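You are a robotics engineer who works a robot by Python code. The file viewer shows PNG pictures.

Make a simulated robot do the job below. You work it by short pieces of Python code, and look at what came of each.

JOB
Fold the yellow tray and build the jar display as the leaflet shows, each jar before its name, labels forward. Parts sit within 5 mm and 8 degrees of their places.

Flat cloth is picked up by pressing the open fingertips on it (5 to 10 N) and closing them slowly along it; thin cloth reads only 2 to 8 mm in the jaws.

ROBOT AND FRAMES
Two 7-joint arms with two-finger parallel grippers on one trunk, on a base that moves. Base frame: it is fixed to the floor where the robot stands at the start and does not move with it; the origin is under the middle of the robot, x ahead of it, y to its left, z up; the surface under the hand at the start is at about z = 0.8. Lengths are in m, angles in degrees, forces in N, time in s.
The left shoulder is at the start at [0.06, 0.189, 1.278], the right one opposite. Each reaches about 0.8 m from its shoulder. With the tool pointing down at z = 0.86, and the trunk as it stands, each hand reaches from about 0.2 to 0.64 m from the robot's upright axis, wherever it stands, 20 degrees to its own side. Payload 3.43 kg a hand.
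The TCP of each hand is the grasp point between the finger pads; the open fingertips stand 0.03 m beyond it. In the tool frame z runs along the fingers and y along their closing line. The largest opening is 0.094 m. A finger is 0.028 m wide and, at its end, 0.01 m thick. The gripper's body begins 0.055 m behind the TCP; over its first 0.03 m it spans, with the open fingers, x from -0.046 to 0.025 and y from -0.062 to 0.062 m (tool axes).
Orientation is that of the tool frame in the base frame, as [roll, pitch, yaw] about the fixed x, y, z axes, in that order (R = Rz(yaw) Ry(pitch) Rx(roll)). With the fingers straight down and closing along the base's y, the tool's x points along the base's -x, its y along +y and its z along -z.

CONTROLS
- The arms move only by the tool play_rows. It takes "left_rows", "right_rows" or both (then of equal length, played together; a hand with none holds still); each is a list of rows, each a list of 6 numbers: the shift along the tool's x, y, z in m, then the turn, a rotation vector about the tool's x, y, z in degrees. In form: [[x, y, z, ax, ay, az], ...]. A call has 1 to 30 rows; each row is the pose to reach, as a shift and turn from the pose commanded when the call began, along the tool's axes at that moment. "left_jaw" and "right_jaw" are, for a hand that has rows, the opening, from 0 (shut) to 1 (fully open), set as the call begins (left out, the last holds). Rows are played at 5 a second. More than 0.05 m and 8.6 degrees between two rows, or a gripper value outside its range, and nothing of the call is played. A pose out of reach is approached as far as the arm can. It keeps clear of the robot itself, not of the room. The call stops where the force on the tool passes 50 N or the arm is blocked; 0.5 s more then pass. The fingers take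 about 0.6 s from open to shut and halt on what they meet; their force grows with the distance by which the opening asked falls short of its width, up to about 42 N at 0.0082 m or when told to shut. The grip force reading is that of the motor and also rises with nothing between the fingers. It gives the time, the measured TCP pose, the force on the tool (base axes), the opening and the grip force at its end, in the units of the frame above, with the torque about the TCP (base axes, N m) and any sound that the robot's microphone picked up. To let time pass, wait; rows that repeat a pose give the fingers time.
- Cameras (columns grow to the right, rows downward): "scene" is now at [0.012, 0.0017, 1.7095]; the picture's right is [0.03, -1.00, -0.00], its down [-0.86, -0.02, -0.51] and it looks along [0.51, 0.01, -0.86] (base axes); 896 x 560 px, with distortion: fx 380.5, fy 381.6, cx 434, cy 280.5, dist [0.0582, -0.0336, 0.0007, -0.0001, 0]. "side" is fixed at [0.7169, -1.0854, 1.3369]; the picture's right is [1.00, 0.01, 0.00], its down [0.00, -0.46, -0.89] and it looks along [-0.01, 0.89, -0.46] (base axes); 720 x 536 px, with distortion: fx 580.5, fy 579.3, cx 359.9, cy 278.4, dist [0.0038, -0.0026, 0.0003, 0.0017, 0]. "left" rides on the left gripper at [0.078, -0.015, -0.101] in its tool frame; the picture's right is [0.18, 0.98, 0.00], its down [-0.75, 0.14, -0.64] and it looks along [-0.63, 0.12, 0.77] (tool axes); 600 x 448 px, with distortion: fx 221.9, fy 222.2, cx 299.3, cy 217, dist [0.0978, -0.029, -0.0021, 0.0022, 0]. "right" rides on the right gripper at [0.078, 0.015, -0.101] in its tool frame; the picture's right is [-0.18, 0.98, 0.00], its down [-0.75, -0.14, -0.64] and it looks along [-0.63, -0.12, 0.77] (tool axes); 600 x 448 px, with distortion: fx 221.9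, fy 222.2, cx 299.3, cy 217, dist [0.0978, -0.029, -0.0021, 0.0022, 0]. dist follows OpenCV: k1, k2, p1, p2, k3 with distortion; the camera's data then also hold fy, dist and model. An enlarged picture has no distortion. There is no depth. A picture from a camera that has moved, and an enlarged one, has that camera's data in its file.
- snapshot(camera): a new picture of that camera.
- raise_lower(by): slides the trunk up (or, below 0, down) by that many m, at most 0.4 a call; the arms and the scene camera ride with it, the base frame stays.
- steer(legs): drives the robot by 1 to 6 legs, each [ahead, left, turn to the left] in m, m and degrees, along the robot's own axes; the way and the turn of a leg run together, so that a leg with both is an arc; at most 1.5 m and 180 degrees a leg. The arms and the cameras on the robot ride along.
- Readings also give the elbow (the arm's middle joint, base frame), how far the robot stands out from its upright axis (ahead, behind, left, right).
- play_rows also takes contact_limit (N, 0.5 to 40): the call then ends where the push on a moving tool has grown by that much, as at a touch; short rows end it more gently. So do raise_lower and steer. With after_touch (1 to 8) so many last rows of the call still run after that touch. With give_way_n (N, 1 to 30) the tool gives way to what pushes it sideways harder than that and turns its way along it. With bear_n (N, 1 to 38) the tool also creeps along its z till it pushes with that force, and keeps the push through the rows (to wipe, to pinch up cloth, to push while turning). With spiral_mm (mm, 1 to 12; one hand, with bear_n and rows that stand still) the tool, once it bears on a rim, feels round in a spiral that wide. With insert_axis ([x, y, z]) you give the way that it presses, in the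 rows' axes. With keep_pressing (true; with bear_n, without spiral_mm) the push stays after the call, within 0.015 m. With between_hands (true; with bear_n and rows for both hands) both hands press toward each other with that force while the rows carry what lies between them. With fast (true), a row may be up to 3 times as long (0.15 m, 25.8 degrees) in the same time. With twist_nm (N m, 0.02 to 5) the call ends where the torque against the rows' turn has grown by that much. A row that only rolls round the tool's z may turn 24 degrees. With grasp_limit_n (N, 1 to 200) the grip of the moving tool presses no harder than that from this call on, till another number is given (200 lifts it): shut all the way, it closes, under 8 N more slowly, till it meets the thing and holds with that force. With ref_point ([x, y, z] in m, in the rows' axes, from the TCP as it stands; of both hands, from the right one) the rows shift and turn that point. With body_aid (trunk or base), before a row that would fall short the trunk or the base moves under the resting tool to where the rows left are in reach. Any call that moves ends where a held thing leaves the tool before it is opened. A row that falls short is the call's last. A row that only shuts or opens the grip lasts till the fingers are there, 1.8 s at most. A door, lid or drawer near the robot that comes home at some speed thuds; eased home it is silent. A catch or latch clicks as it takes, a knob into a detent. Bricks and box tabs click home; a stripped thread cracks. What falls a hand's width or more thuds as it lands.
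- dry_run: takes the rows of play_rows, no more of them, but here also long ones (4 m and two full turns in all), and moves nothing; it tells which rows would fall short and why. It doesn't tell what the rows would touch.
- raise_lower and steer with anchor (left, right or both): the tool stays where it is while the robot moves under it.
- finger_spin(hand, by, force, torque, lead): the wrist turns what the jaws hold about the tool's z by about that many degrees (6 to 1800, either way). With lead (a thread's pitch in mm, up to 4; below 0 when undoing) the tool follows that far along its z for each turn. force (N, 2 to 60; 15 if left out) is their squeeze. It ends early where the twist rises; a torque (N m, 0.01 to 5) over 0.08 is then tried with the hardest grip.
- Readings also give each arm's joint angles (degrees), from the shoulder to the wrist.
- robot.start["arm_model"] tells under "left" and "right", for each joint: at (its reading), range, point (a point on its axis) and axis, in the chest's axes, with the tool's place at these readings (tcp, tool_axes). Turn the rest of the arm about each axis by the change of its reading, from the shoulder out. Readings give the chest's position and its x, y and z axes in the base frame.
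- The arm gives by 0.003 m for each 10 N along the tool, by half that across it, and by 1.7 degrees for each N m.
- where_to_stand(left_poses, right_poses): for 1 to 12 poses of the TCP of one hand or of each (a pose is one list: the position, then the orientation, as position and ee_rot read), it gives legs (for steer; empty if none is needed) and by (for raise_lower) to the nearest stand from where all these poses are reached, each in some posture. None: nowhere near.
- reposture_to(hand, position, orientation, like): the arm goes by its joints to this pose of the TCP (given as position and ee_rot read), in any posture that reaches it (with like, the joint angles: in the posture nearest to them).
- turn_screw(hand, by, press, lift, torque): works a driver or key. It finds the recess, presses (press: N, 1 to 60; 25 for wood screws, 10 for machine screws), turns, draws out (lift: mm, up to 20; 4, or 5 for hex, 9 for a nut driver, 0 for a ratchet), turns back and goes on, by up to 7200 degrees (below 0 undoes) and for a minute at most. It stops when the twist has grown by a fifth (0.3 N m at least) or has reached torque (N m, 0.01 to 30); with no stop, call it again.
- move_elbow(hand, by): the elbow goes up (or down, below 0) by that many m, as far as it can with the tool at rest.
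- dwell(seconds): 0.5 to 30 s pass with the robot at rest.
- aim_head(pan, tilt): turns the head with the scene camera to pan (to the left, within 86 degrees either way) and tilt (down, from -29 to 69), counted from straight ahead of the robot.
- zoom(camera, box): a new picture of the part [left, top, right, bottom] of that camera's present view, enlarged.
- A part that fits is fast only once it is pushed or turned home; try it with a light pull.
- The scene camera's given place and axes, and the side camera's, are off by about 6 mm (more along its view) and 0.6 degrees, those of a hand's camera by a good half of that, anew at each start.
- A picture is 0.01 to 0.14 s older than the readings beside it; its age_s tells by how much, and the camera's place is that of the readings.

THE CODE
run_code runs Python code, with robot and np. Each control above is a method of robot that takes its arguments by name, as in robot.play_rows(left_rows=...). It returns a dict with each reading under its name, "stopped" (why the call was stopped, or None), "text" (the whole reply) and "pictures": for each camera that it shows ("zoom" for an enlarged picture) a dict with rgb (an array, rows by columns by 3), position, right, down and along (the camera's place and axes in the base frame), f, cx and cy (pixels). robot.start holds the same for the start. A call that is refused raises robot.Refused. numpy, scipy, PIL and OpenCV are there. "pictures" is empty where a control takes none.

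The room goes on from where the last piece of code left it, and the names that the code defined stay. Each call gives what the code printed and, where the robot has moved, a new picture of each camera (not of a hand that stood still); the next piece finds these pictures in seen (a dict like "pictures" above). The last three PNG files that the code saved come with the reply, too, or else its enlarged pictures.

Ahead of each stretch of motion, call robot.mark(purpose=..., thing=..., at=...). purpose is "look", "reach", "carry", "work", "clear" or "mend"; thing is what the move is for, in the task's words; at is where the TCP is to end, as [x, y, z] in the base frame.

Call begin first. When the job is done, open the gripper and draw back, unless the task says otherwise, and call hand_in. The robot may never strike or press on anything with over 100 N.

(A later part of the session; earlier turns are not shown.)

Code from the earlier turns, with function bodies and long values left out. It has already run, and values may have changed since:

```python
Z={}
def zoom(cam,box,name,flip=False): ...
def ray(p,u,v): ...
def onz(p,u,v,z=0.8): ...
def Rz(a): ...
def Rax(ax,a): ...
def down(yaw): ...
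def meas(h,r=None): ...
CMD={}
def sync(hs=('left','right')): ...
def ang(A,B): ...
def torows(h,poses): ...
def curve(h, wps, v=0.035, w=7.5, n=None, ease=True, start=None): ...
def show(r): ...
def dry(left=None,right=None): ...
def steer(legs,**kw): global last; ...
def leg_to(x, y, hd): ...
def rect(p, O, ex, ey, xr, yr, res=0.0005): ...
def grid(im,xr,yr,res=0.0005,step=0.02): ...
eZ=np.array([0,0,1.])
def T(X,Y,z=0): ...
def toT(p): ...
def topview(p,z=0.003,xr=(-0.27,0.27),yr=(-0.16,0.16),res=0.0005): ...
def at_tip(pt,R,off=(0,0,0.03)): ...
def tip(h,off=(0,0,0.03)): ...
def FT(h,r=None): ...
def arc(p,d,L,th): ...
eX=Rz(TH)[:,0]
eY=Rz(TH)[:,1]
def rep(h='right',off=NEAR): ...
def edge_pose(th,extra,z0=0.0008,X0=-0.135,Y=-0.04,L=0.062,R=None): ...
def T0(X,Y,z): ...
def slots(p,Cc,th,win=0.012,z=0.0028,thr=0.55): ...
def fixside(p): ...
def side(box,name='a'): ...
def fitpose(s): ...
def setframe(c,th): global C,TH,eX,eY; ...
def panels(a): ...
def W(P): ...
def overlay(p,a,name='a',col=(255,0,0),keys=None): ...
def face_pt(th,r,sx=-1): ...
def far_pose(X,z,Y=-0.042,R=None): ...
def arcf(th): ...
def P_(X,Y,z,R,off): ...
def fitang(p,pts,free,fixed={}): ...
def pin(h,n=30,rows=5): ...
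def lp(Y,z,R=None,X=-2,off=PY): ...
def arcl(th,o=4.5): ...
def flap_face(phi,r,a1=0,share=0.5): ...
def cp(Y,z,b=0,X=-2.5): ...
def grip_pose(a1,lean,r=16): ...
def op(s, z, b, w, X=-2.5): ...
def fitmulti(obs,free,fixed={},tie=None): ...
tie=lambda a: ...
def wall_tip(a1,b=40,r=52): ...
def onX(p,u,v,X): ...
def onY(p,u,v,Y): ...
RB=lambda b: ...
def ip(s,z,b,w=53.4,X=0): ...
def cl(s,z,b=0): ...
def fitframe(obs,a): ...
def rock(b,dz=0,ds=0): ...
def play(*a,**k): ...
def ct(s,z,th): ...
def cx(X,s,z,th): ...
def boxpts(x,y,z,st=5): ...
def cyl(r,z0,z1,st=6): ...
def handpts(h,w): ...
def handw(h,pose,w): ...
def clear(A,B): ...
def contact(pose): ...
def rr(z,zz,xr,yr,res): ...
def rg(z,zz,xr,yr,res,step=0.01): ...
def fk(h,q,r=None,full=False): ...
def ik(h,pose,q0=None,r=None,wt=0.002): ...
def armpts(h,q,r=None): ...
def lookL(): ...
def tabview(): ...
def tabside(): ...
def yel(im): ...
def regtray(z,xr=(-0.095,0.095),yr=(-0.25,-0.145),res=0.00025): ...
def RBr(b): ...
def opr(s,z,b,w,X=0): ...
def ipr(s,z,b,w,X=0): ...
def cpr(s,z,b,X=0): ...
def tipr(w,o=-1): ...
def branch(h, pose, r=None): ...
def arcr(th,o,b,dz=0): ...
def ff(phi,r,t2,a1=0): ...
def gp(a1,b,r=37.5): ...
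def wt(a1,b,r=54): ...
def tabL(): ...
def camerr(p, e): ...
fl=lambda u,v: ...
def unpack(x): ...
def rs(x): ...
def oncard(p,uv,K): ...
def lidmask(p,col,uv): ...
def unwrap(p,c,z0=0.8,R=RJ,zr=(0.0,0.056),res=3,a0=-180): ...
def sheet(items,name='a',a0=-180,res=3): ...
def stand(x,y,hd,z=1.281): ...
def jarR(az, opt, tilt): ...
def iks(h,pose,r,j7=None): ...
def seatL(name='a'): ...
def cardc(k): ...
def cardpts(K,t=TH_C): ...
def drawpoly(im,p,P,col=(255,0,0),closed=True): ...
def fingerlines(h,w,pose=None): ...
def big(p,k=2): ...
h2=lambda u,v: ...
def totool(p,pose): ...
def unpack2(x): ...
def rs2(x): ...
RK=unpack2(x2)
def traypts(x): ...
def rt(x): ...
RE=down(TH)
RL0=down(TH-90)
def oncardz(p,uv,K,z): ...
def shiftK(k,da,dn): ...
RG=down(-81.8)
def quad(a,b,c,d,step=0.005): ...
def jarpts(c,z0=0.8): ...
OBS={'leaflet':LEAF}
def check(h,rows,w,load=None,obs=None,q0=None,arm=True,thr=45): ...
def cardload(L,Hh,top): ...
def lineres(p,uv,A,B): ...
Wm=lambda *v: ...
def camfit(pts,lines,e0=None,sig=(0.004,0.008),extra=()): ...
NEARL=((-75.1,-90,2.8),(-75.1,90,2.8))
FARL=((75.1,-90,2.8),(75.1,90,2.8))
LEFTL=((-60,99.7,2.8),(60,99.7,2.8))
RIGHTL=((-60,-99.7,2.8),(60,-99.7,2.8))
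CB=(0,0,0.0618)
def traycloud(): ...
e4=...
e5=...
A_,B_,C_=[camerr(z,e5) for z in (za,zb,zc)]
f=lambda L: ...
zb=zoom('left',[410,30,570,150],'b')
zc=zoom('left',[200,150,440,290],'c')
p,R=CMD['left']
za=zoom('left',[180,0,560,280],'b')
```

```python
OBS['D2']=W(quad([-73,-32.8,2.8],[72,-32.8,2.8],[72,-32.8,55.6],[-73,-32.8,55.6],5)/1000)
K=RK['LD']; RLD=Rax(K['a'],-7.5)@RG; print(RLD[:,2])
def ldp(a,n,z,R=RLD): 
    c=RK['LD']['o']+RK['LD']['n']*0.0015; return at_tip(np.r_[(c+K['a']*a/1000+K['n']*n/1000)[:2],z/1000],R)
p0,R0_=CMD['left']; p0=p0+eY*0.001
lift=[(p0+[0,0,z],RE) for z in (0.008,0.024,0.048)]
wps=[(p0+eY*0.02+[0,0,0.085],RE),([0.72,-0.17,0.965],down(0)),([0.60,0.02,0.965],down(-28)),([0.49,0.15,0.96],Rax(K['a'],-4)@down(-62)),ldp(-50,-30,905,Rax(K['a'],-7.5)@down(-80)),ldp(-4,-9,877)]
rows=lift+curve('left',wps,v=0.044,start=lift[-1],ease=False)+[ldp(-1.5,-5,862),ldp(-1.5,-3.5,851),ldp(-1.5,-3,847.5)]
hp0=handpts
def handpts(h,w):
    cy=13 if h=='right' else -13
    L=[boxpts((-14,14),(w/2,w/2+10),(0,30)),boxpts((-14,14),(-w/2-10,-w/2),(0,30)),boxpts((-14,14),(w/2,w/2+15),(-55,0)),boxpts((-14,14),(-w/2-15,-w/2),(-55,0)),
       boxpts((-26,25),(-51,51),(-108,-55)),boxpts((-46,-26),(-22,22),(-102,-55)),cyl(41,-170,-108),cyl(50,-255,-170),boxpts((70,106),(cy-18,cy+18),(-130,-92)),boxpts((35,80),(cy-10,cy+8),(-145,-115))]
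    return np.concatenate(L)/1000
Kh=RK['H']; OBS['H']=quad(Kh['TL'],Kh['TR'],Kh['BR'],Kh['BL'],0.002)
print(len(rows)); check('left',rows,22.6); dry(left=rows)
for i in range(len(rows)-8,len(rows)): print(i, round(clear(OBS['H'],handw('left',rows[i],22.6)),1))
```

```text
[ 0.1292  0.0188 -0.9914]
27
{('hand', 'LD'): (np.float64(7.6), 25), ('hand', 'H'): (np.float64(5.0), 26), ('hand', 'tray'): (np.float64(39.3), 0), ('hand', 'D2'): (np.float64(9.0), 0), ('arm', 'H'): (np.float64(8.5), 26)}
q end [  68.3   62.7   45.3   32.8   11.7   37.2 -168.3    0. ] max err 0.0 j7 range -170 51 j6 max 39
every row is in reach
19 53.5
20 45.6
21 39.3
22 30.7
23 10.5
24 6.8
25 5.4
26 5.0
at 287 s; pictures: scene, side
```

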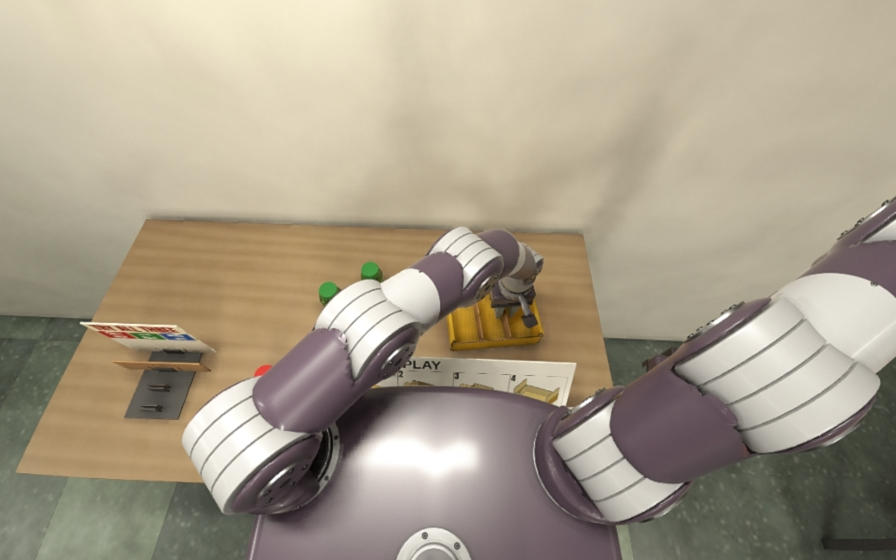

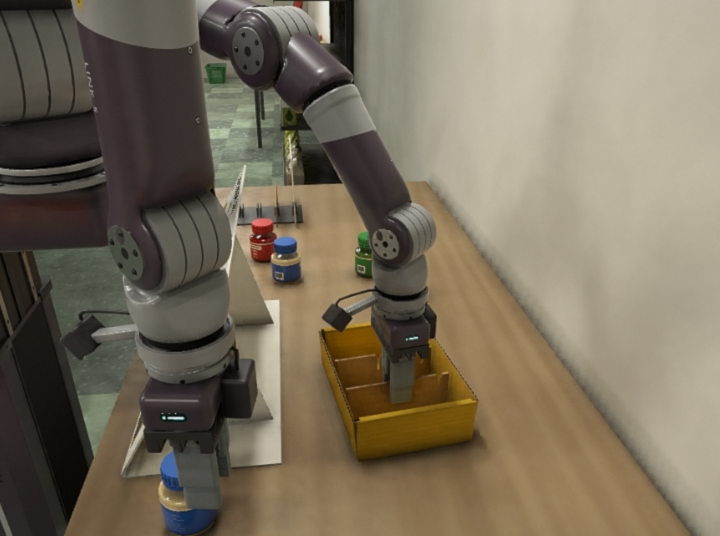

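```python
CMD['left']=(CMD['left'][0]+eX*0.001+eY*0.0015,CMD['left'][1])
wps[-1]=ldp(-2,-10,875)
rows=lift+curve('left',wps,v=0.044,start=lift[-1],ease=True)
robot.mark(purpose='reach',thing='long divider',at=[float(x) for x in ldp(0,-1.5,847)[0]])
r=play(left=rows)
def ldrep():
    p,R=meas('left'); d=p+R[:,2]*0.03-RK['LD']['o']-RK['LD']['n']*0.0015; print('tips a,n,z',np.round([d@K['a']*1000,d@K['n']*1000,(p+R[:,2]*0.03)[2]*1000],1),'tilt',np.degrees(R[:,2]@K['n']))
ldrep(); z=zoom('left',[230,0,530,225],'a'); side([220,130,330,227],'b')
```

```text
t 293.7 stopped: None
  left [0.4671 0.3147 0.8999] [172.5, 0.3, 98.5] F [1.2, 0.2, -0.1] T [-0.01, 0.01, -0.03] open 0.0222 grip 0.0
  right [ 0.5861 -0.7246  0.98  ] [-179.9, 0.1, 179.8] F [0.0, -0.9, 0.4] T [0.0, 0.03, -0.02] open 0.0245 grip 0.1
  > left joints allow a turn about the tool's z of: [0.0, -340.0]
  > stops so far: 2, the hardest at 65 N
tips a,n,z [ -1.4 -15.  870.2] tilt 7.4797684451438835
at 294 s; pictures: scene, left, side, a.png, b.png
```

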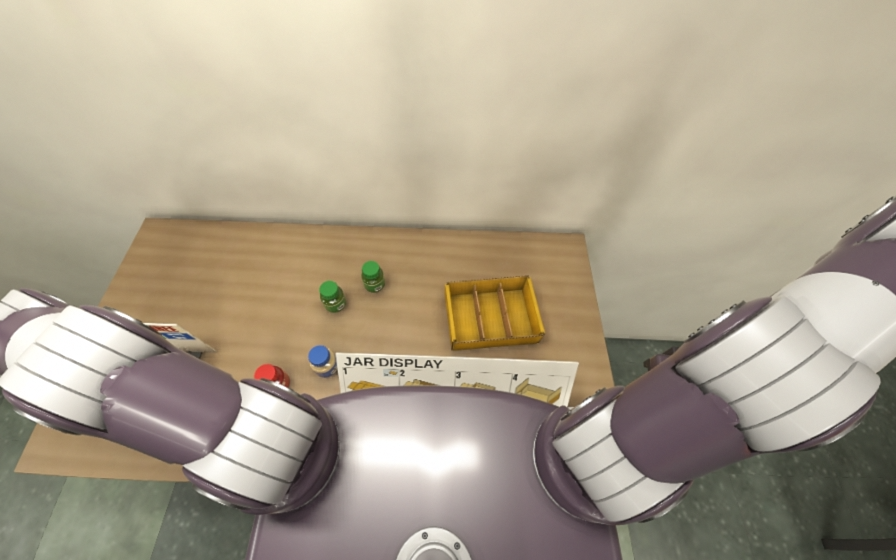

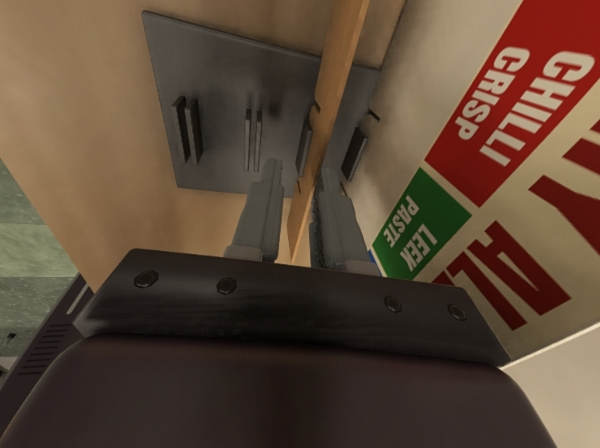

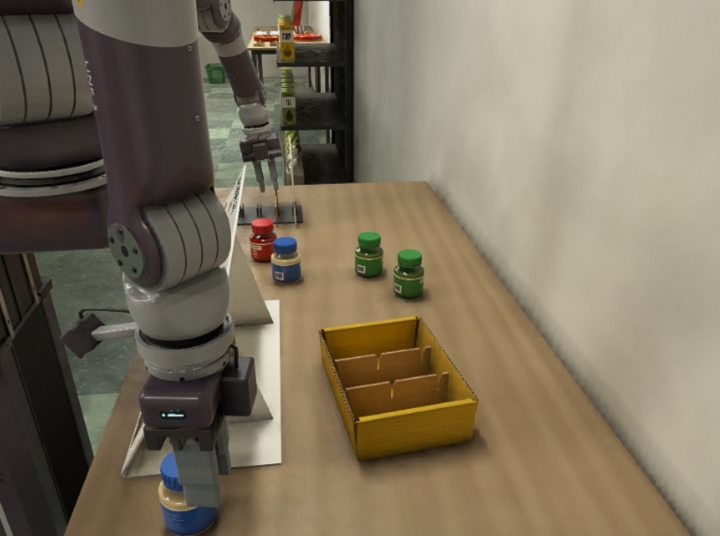

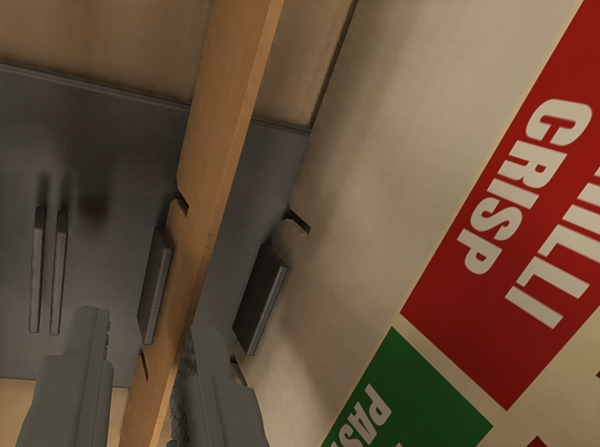

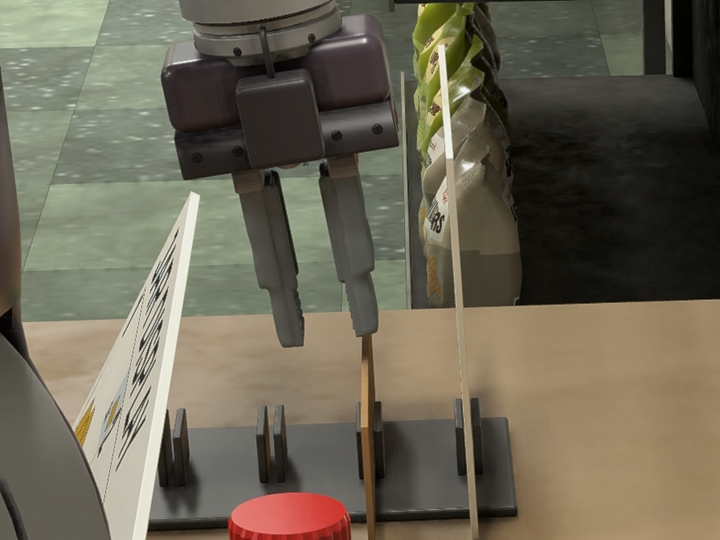

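```python
sync(('left',)); b=Z['b']; c0=RK['LD']['o']+K['n']*0.0015
def ona(p,uv,a):
    o,d=ray(p,*uv); X=o+d*((c0+K['a']*a/1000-o)@K['a'])/(d@K['a']); return np.round([(X-c0)@K['n']*1000,X[2]*1000],1)
for nm,uv,a_ in [('near finger tip inner',(304,345),-15),('far finger tip inner',(354,336),-15),('rail far corner',(398,147),-26),('rail near corner',(183,181),-26),('LD top near end',(368,420),-97.6),('LD bottom near end',(371,535),-97.6),('H top near',(450,158),-97.8),('H top far',(442,45),97.8),('H bottom near',(475,535),-97.8)]: print(nm,ona(b,uv,a_))
a=camerr(Z['a'],e5)
for uv in [(207,247),(214,249),(270,0),(285,2)]:
    X=onz(a,*uv,0.8616); print(np.round([(X-c0)@K['a']*1000,(X-c0)@K['n']*1000],1))
z=side([255,175,305,225],'a')
```

```text
near finger tip inner [-25.7 869.6]
far finger tip inner [ -3.3 873. ]
rail far corner [ 21.2 961.2]
rail near corner [-71.9 949.2]
LD top near end [  2.1 862.5]
LD bottom near end [  0.2 809.8]
H top near [ 42.6 975.2]
H top far [ 43.7 975.6]
H bottom near [ 45.2 807.7]
[34.3  2.2]
[34.   4.4]
[87.3  1.2]
[87.6  4.6]
at 294 s; pictures: a.png
```

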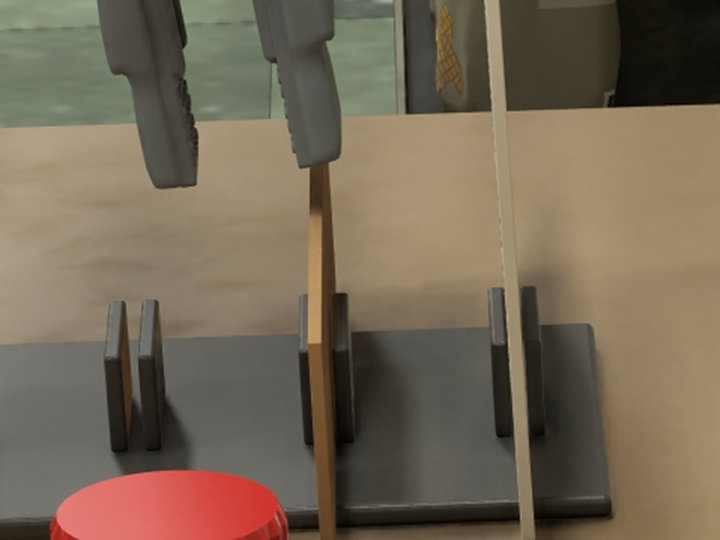

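```python
RLD6=Rax(K['a'],-6.0)@RG
rows=[ldp(-1,-10,871,Rax(K['a'],-7.2)@RG),ldp(-0.5,-4.5,868,Rax(K['a'],-6.6)@RG),ldp(0,-2.5,859,RLD6),ldp(0,-1.6,851,RLD6),ldp(0,-1.4,847,RLD6)]
r=play(left=rows); ldrep(); z=zoom('left',[230,0,530,225],'a'); side([220,130,330,227],'b')
```

```text
t 295.1 stopped: None
  left [0.4854 0.3191 0.8789] [174.0, -0.1, 98.0] F [0.5, 0.5, 0.1] T [-0.04, 0.0, 0.0] open 0.0222 grip 0.0
  right [ 0.5862 -0.7245  0.9799] [180.0, 0.0, 179.8] F [0.4, 0.7, -0.1] T [-0.03, 0.0, 0.0] open 0.0245 grip 0.1
  > left joints allow a turn about the tool's z of: [0.0, -340.0]
  > stops so far: 2, the hardest at 65 N
tips a,n,z [  0.5   3.  849.1] tilt 5.989432602873575
at 295 s; pictures: scene, left, side, a.png, b.png
```

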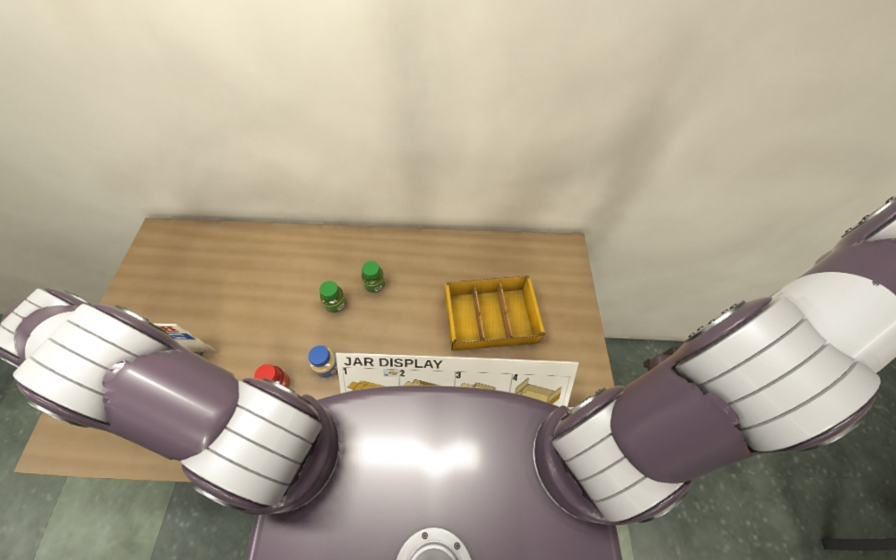

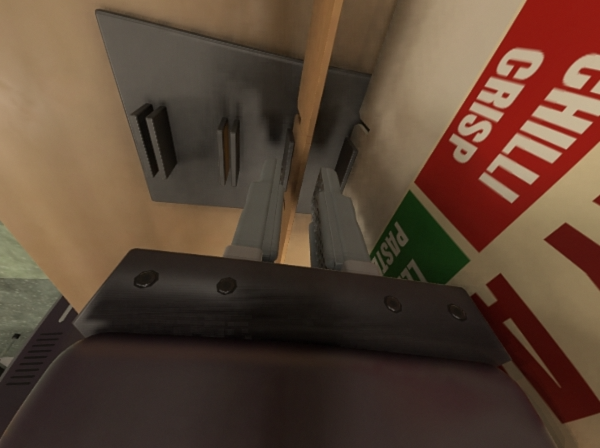

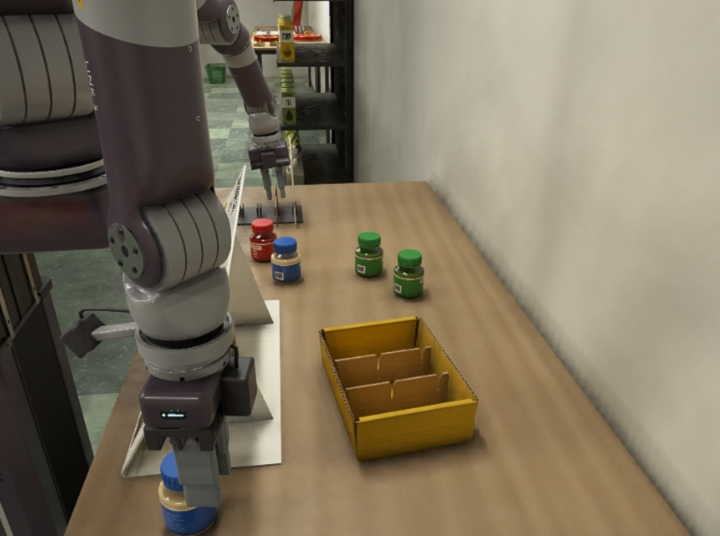

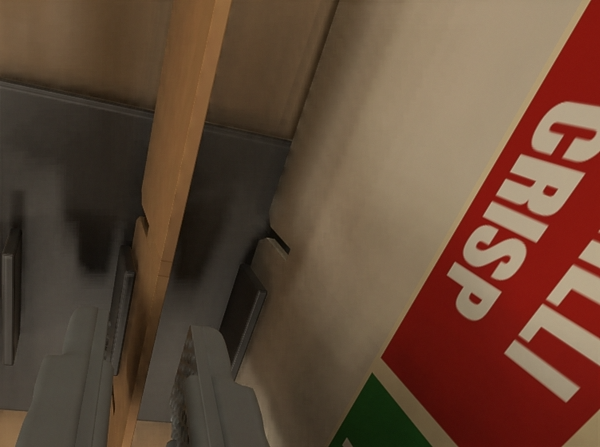

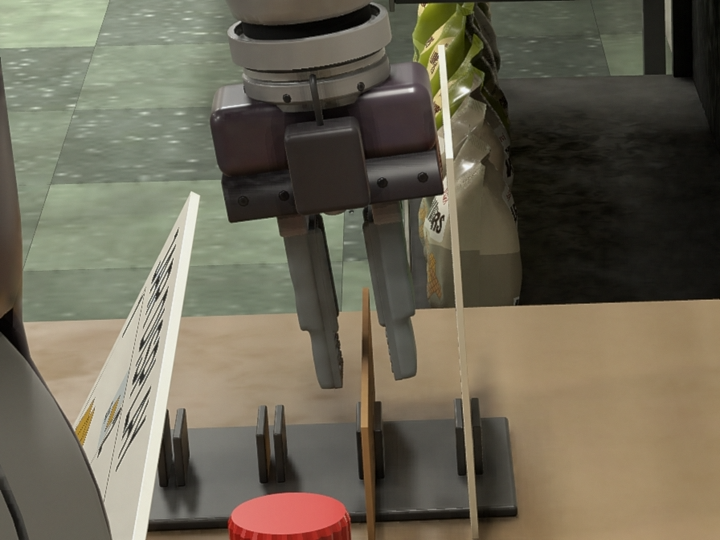

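```python
CMD['left']=ldp(-0.3,3.4,851,RLD6)
r=play(left=[ldp(-0.3,0.5,849,RLD6),ldp(-0.3,-0.8,848,RLD6)]); ldrep(); z=zoom('left',[230,0,530,225],'a'); b=side([220,130,330,227],'b')
```

```text
t 295.8 stopped: None
  left [0.4814 0.3173 0.8761] [173.9, -0.1, 98.0] F [0.3, -0.8, -0.2] T [-0.01, 0.0, 0.02] open 0.0222 grip 0.0
  right [ 0.5861 -0.7246  0.98  ] [-179.9, 0.1, 179.8] F [0.0, 0.0, 0.0] T [0.0, -0.02, 0.0] open 0.0245 grip 0.0
  > left joints allow a turn about the tool's z of: [0.0, -340.0]
  > stops so far: 2, the hardest at 65 N
tips a,n,z [ -0.7  -1.2 846.3] tilt 6.088874491921356
at 296 s; pictures: scene, left, side, a.png, b.png
```

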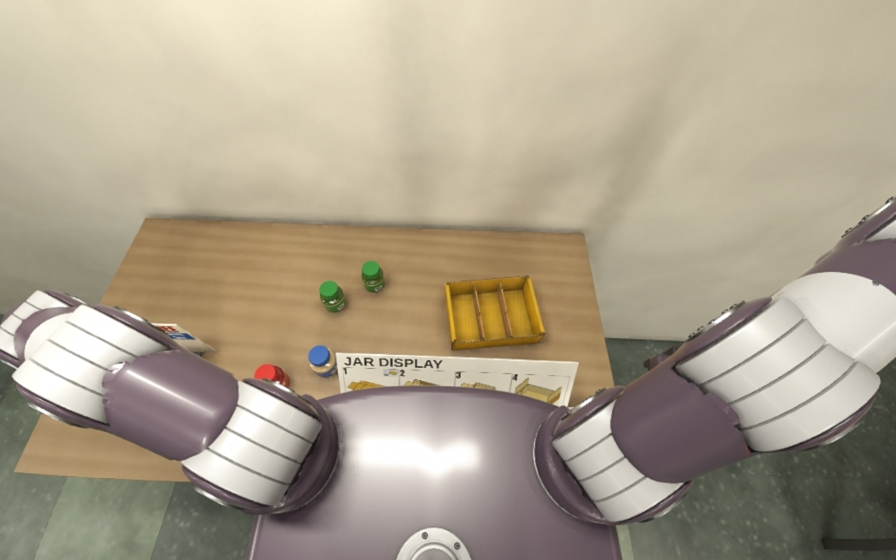

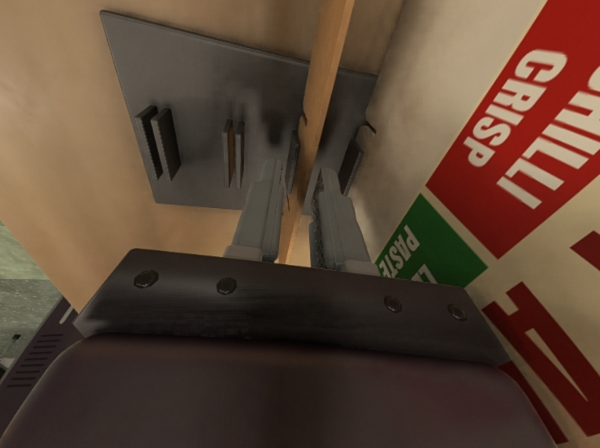

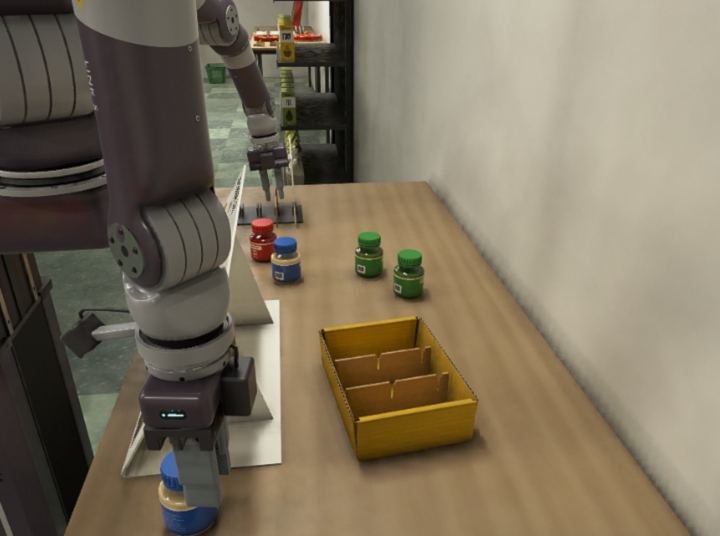

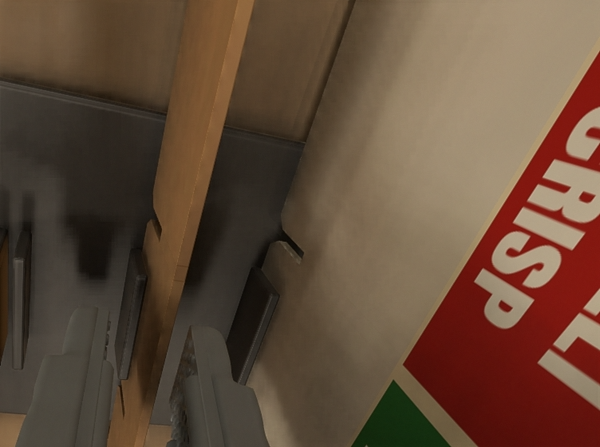

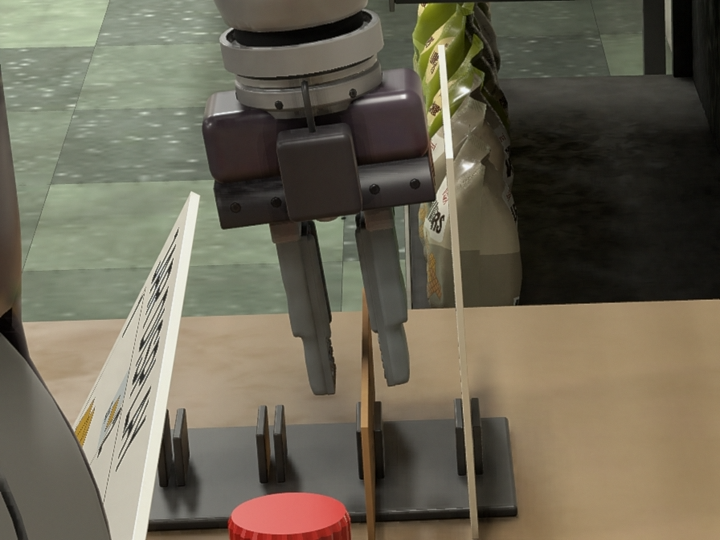

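```python
r=play(left=[CMD['left']],left_jaw=0.01); ldrep(); z=zoom('left',[230,0,530,225],'a'); b=side([220,130,330,227],'b')
```

```text
t 297.0 stopped: None
  left [0.4823 0.3186 0.8765] [174.3, -0.1, 98.0] F [1.3, 0.2, 0.0] T [0.03, 0.28, 0.02] open 0.0023 grip 35.9
  right [ 0.5865 -0.7245  0.9799] [-179.9, 0.0, 179.8] F [-0.6, -0.6, 0.3] T [-0.02, 0.0, -0.02] open 0.0245 grip 0.0
  > left joints allow a turn about the tool's z of: [0.0, -340.0]
  > stops so far: 2, the hardest at 65 N
tips a,n,z [  0.4  -0.3 846.6] tilt 5.690998678573564
at 297 s; pictures: scene, left, side, a.png, b.png
```

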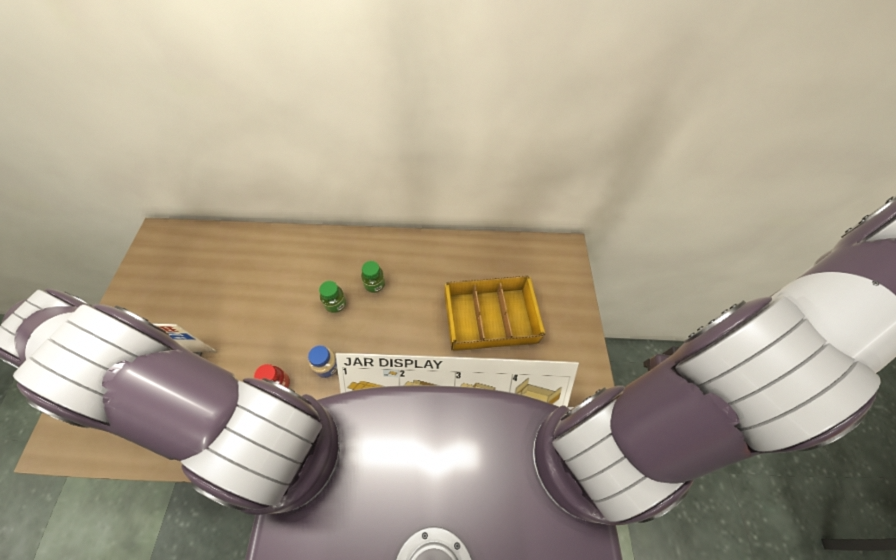

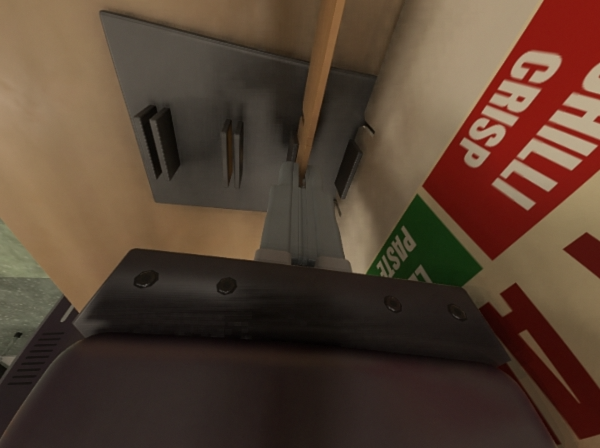

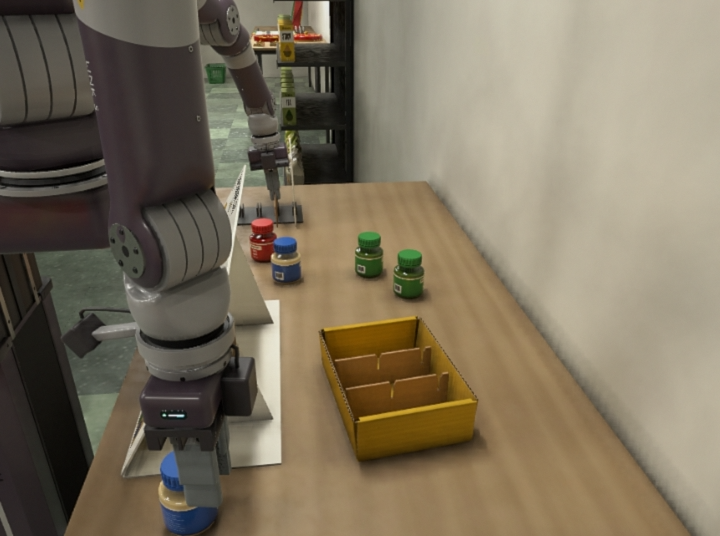

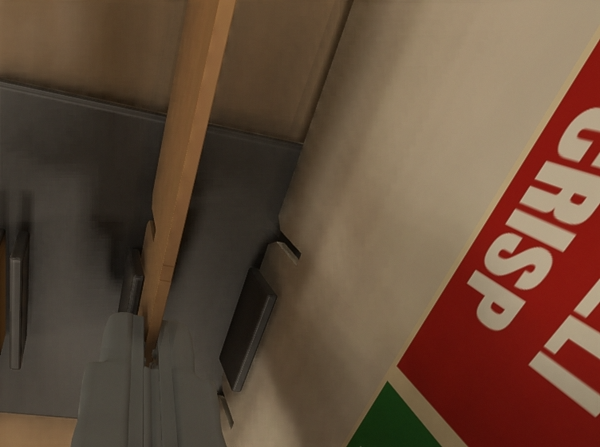

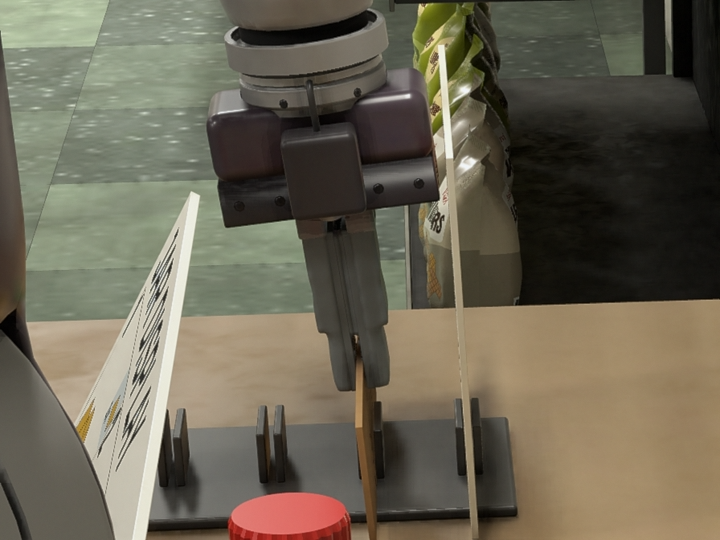

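```python
robot.mark(purpose='carry',thing='long divider',at=[float(x) for x in T(-0.0072,0,0.07)])
p0,R0_=CMD['left']; u=Rax(K['a'],-5.0)@eZ
r=play(left=[(p0,R0_),(p0,R0_)]+[(p0+u*s/1000,R0_) for s in (3,8,13,18,23,28)],left_jaw=0.0,grasp_limit_n=8,contact_limit=7); ldrep(); b=side([220,130,330,227],'b')
```

```text
t 298.5 stopped: stopped in row 5 (left hand): the force on the tool changed by as much as was asked; the commanded pose now lies on the row's line, as far along as the tool got
  left [0.4824 0.3183 0.8769] [174.2, -0.3, 98.0] F [4.2, 0.9, 1.0] T [0.02, 0.1, 0.03] open 0.0029 grip 11.2
  right [ 0.5862 -0.7227  0.9789] [-179.9, 0.0, 179.8] F [-0.1, 0.6, 0.4] T [0.0, 0.02, 0.01] open 0.0245 grip 0.1
  > left joints allow a turn about the tool's z of: [0.0, -340.0]
  > stops so far: 2, the hardest at 65 N
  > stopped in row 5 (left hand): the force on the tool changed by as much as was asked; the commanded pose now lies on the row's line, as far along as the tool got
tips a,n,z [  0.2  -0.2 847.1] tilt 5.7914060914324965
at 298 s; pictures: scene, side, b.png
```

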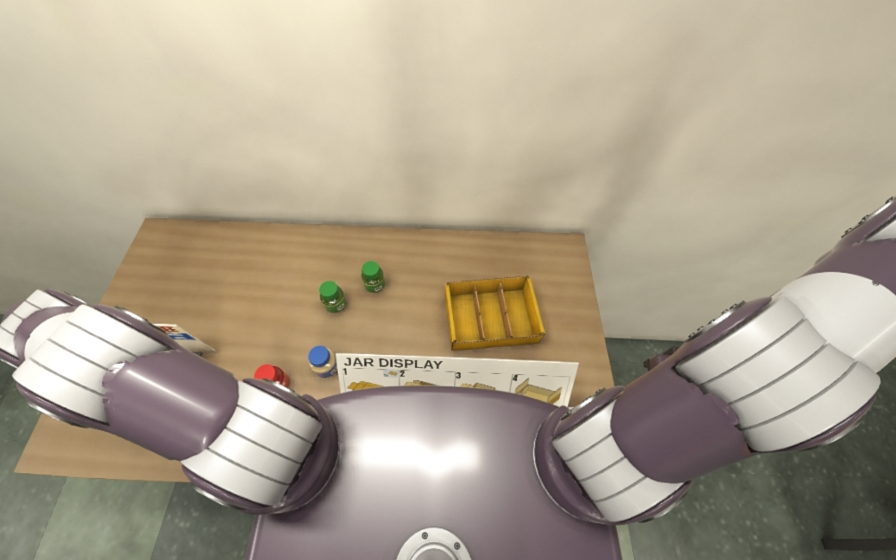

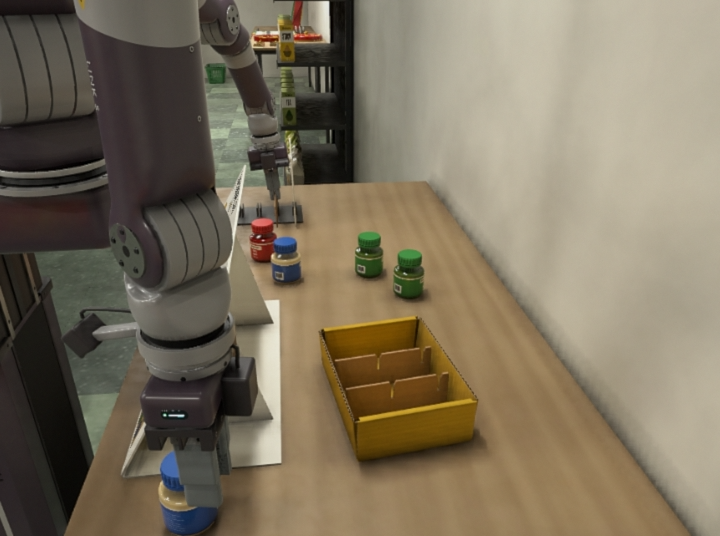

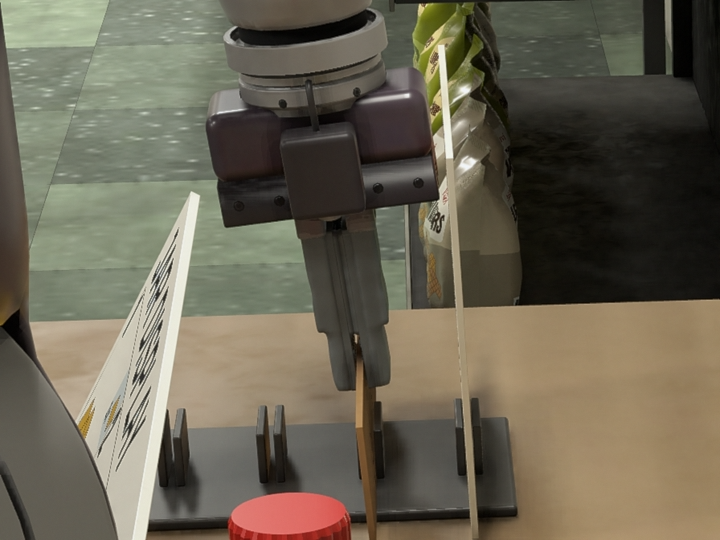

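```python
p0,R0_=CMD['left']; piv=p0+R0_[:,2]*0.023; R1_=Rax(K['a'],1.5)@R0_
q=at_tip(piv+K['n']*0.0008,R1_,(0,0,0.023))
r=play(left=[q,q,q],left_jaw=0.0,grasp_limit_n=5); ldrep(); b=side([220,130,330,227],'b')
```

```text
t 299.1 stopped: None
  left [0.4828 0.3185 0.877 ] [175.2, -0.1, 98.0] F [5.5, 0.5, -1.3] T [-0.01, -0.07, 0.03] open 0.0029 grip 5.2
  right [ 0.5861 -0.7226  0.979 ] [-179.9, 0.0, 179.8] F [0.3, 0.2, 0.1] T [-0.03, -0.01, 0.0] open 0.0245 grip 0.1
  > left joints allow a turn about the tool's z of: [10.0, -330.0]
  > stops so far: 2, the hardest at 65 N
tips a,n,z [  0.2  -0.3 847.1] tilt 4.794793524082079
at 299 s; pictures: scene, side, b.png
```

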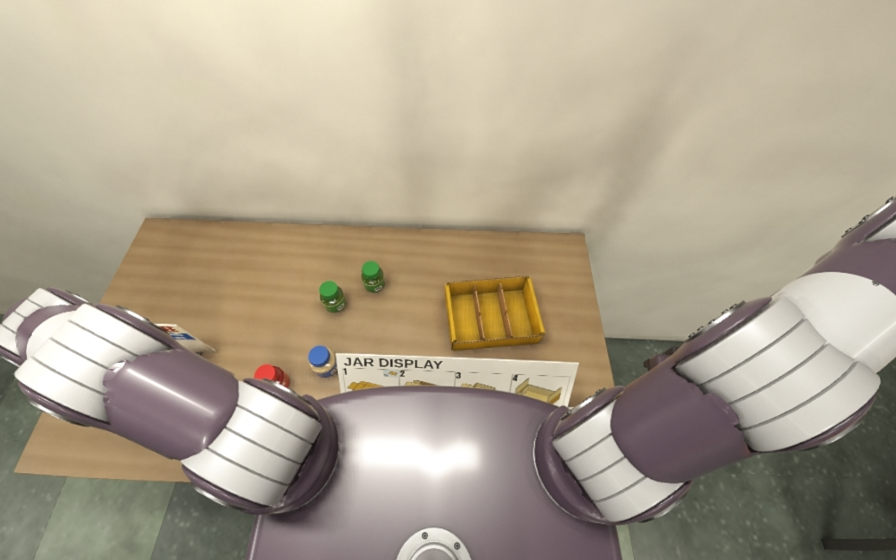

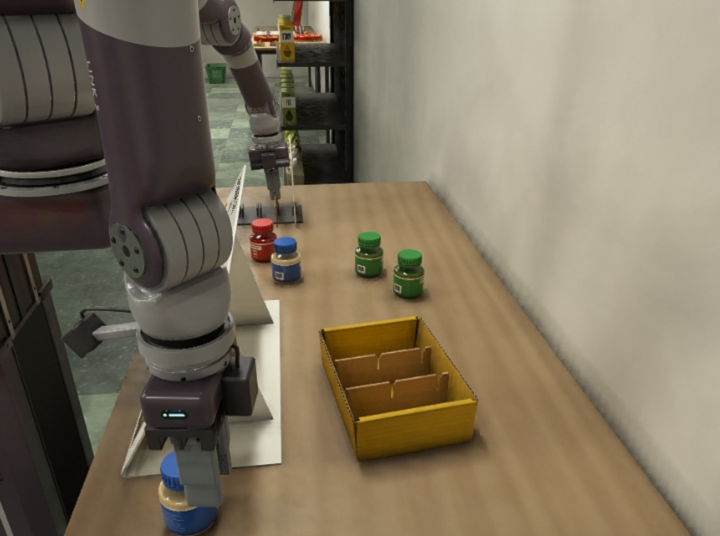

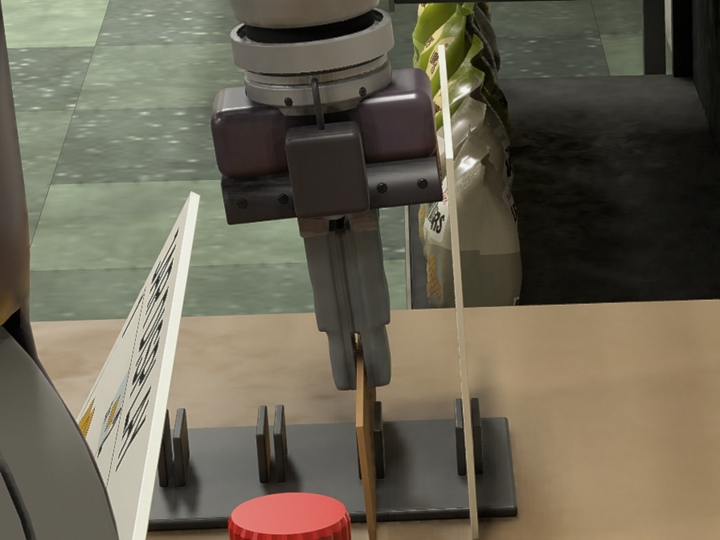

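```python
p0,R0_=CMD['left']
rows=[(p0+K['n']*a/1000+eZ*s/1000,R0_) for a,s in ((1.2,0),(1.6,1),(1.6,4),(1.4,9),(1.0,14),(0.5,19),(0,24),(-0.6,29))]
r=play(left=rows,contact_limit=9); ldrep(); b=side([220,130,330,227],'b')
```

```text
t 301.1 stopped: None
  left [0.4805 0.3174 0.9063] [175.2, -0.2, 98.0] F [0.1, 0.1, -0.2] T [-0.03, 0.0, 0.03] open 0.0026 grip 4.7
  right [ 0.5853 -0.7233  0.9785] [180.0, 0.1, 179.8] F [0.4, -0.3, 0.9] T [-0.03, -0.01, 0.02] open 0.0245 grip 0.1
  > left joints allow a turn about the tool's z of: [10.0, -330.0]
  > stops so far: 2, the hardest at 65 N
tips a,n,z [ -0.5  -2.8 876.4] tilt 4.795250113268268
at 301 s; pictures: scene, left, side, b.png
```

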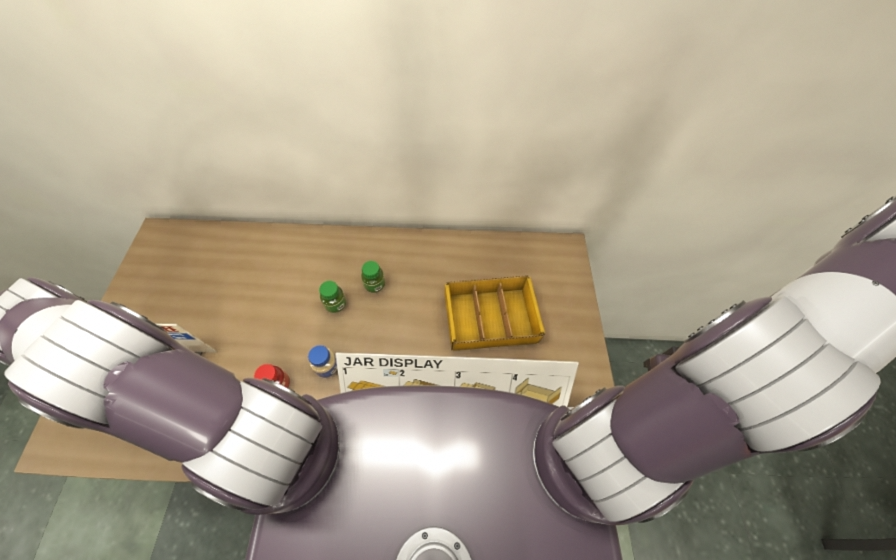

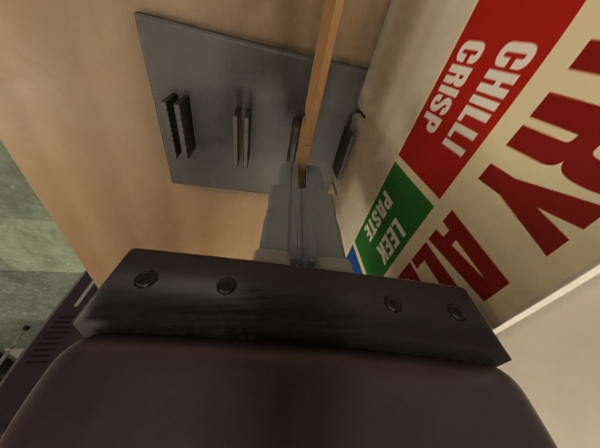

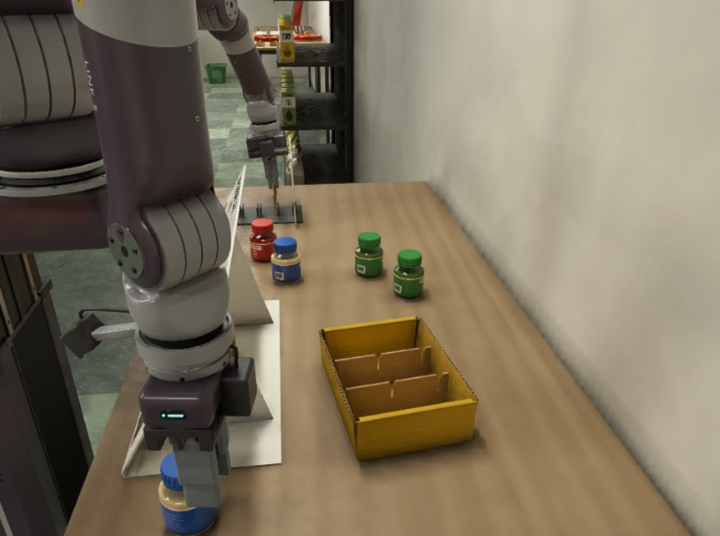

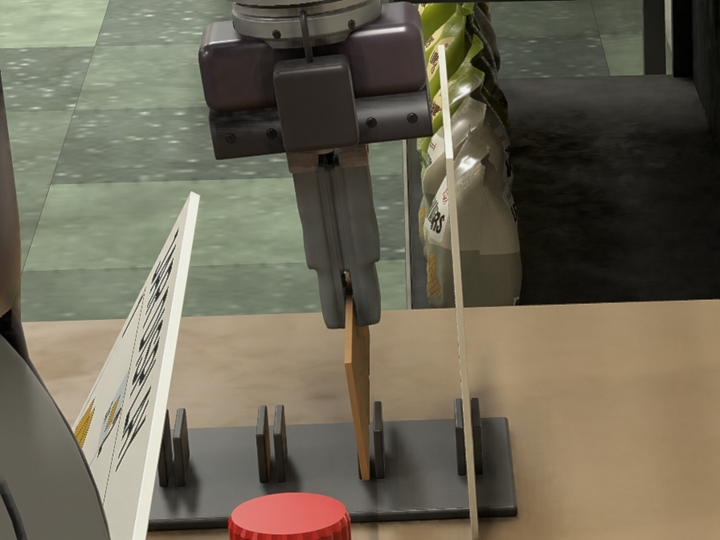

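```python
OBS.pop('LD',None)
LB=(0,0,0.0674)
p0,R0_=CMD['left']
h1=P_(-7.2,0,74,RL0,LB)
wps=[(p0-K['n']*0.004+[0,0,0.018],R0_),(p0-K['n']*0.02-K['a']*0.03+[0,0,0.06],Rax(K['a'],-3)@RG),([0.50,0.15,0.985],down(-80)),([0.61,0.02,0.985],down(-78)),([0.705,-0.16,0.98],down(-76)),(h1[0]+0.06*eY+[0,0,0.018],RL0),h1]
rows=curve('left',wps,v=0.044)
print(len(rows)); check('left',rows,3,cardload(0.1953,0.0524,0.015))
r=play(left=rows,left_jaw=0.0,grasp_limit_n=25); rep('left',LB)
side([310,260,490,440],'a'); zs=zoom('scene',[430,250,570,360],'b'); za=zoom('left',[130,0,510,280],'c')
```

```text
21
{('hand', 'H'): (np.float64(9.8), 0), ('load', 'H'): (np.float64(41.1), 6), ('load', 'R2'): (np.float64(32.4), 4), ('load', 'B1'): (np.float64(34.8), 7), ('load', 'G1'): (np.float64(44.0), 12), ('load', 'D1'): (np.float64(18.6), 20), ('load', 'tray'): (np.float64(8.9), 20), ('load', 'D2'): (np.float64(18.5), 20), ('arm', 'H'): (np.float64(38.9), 0)}
q end [-42.4  50.3  42.2  47.7  -0.   39.8 -40.8   0. ] max err 0.0 j7 range -163 -41 j6 max 40
t 306.4 stopped: None
  left [ 0.7441 -0.4181  0.9455] [179.8, -0.1, 106.1] F [0.0, -0.2, -0.9] T [-0.06, -0.02, -0.01] open 0.0021 grip 22.1
  right [ 0.5866 -0.7248  0.978 ] [179.9, -0.1, 179.9] F [-0.5, 0.6, -0.7] T [0.01, 0.02, 0.0] open 0.0245 grip 0.1
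  > left joints allow a turn about the tool's z of: [130.0, -210.0]
  > stops so far: 2, the hardest at 65 N
None tip [-9.0213 -0.9972 78.1005] cmd [-7.2 -0.  74. ] F [-0.0546 -0.1924 -0.9   ] T [-0.06, -0.02, -0.01] other F [-0.3172  0.7137 -0.7   ]
at 306 s; pictures: scene, left, side, a.png, b.png, c.png
```

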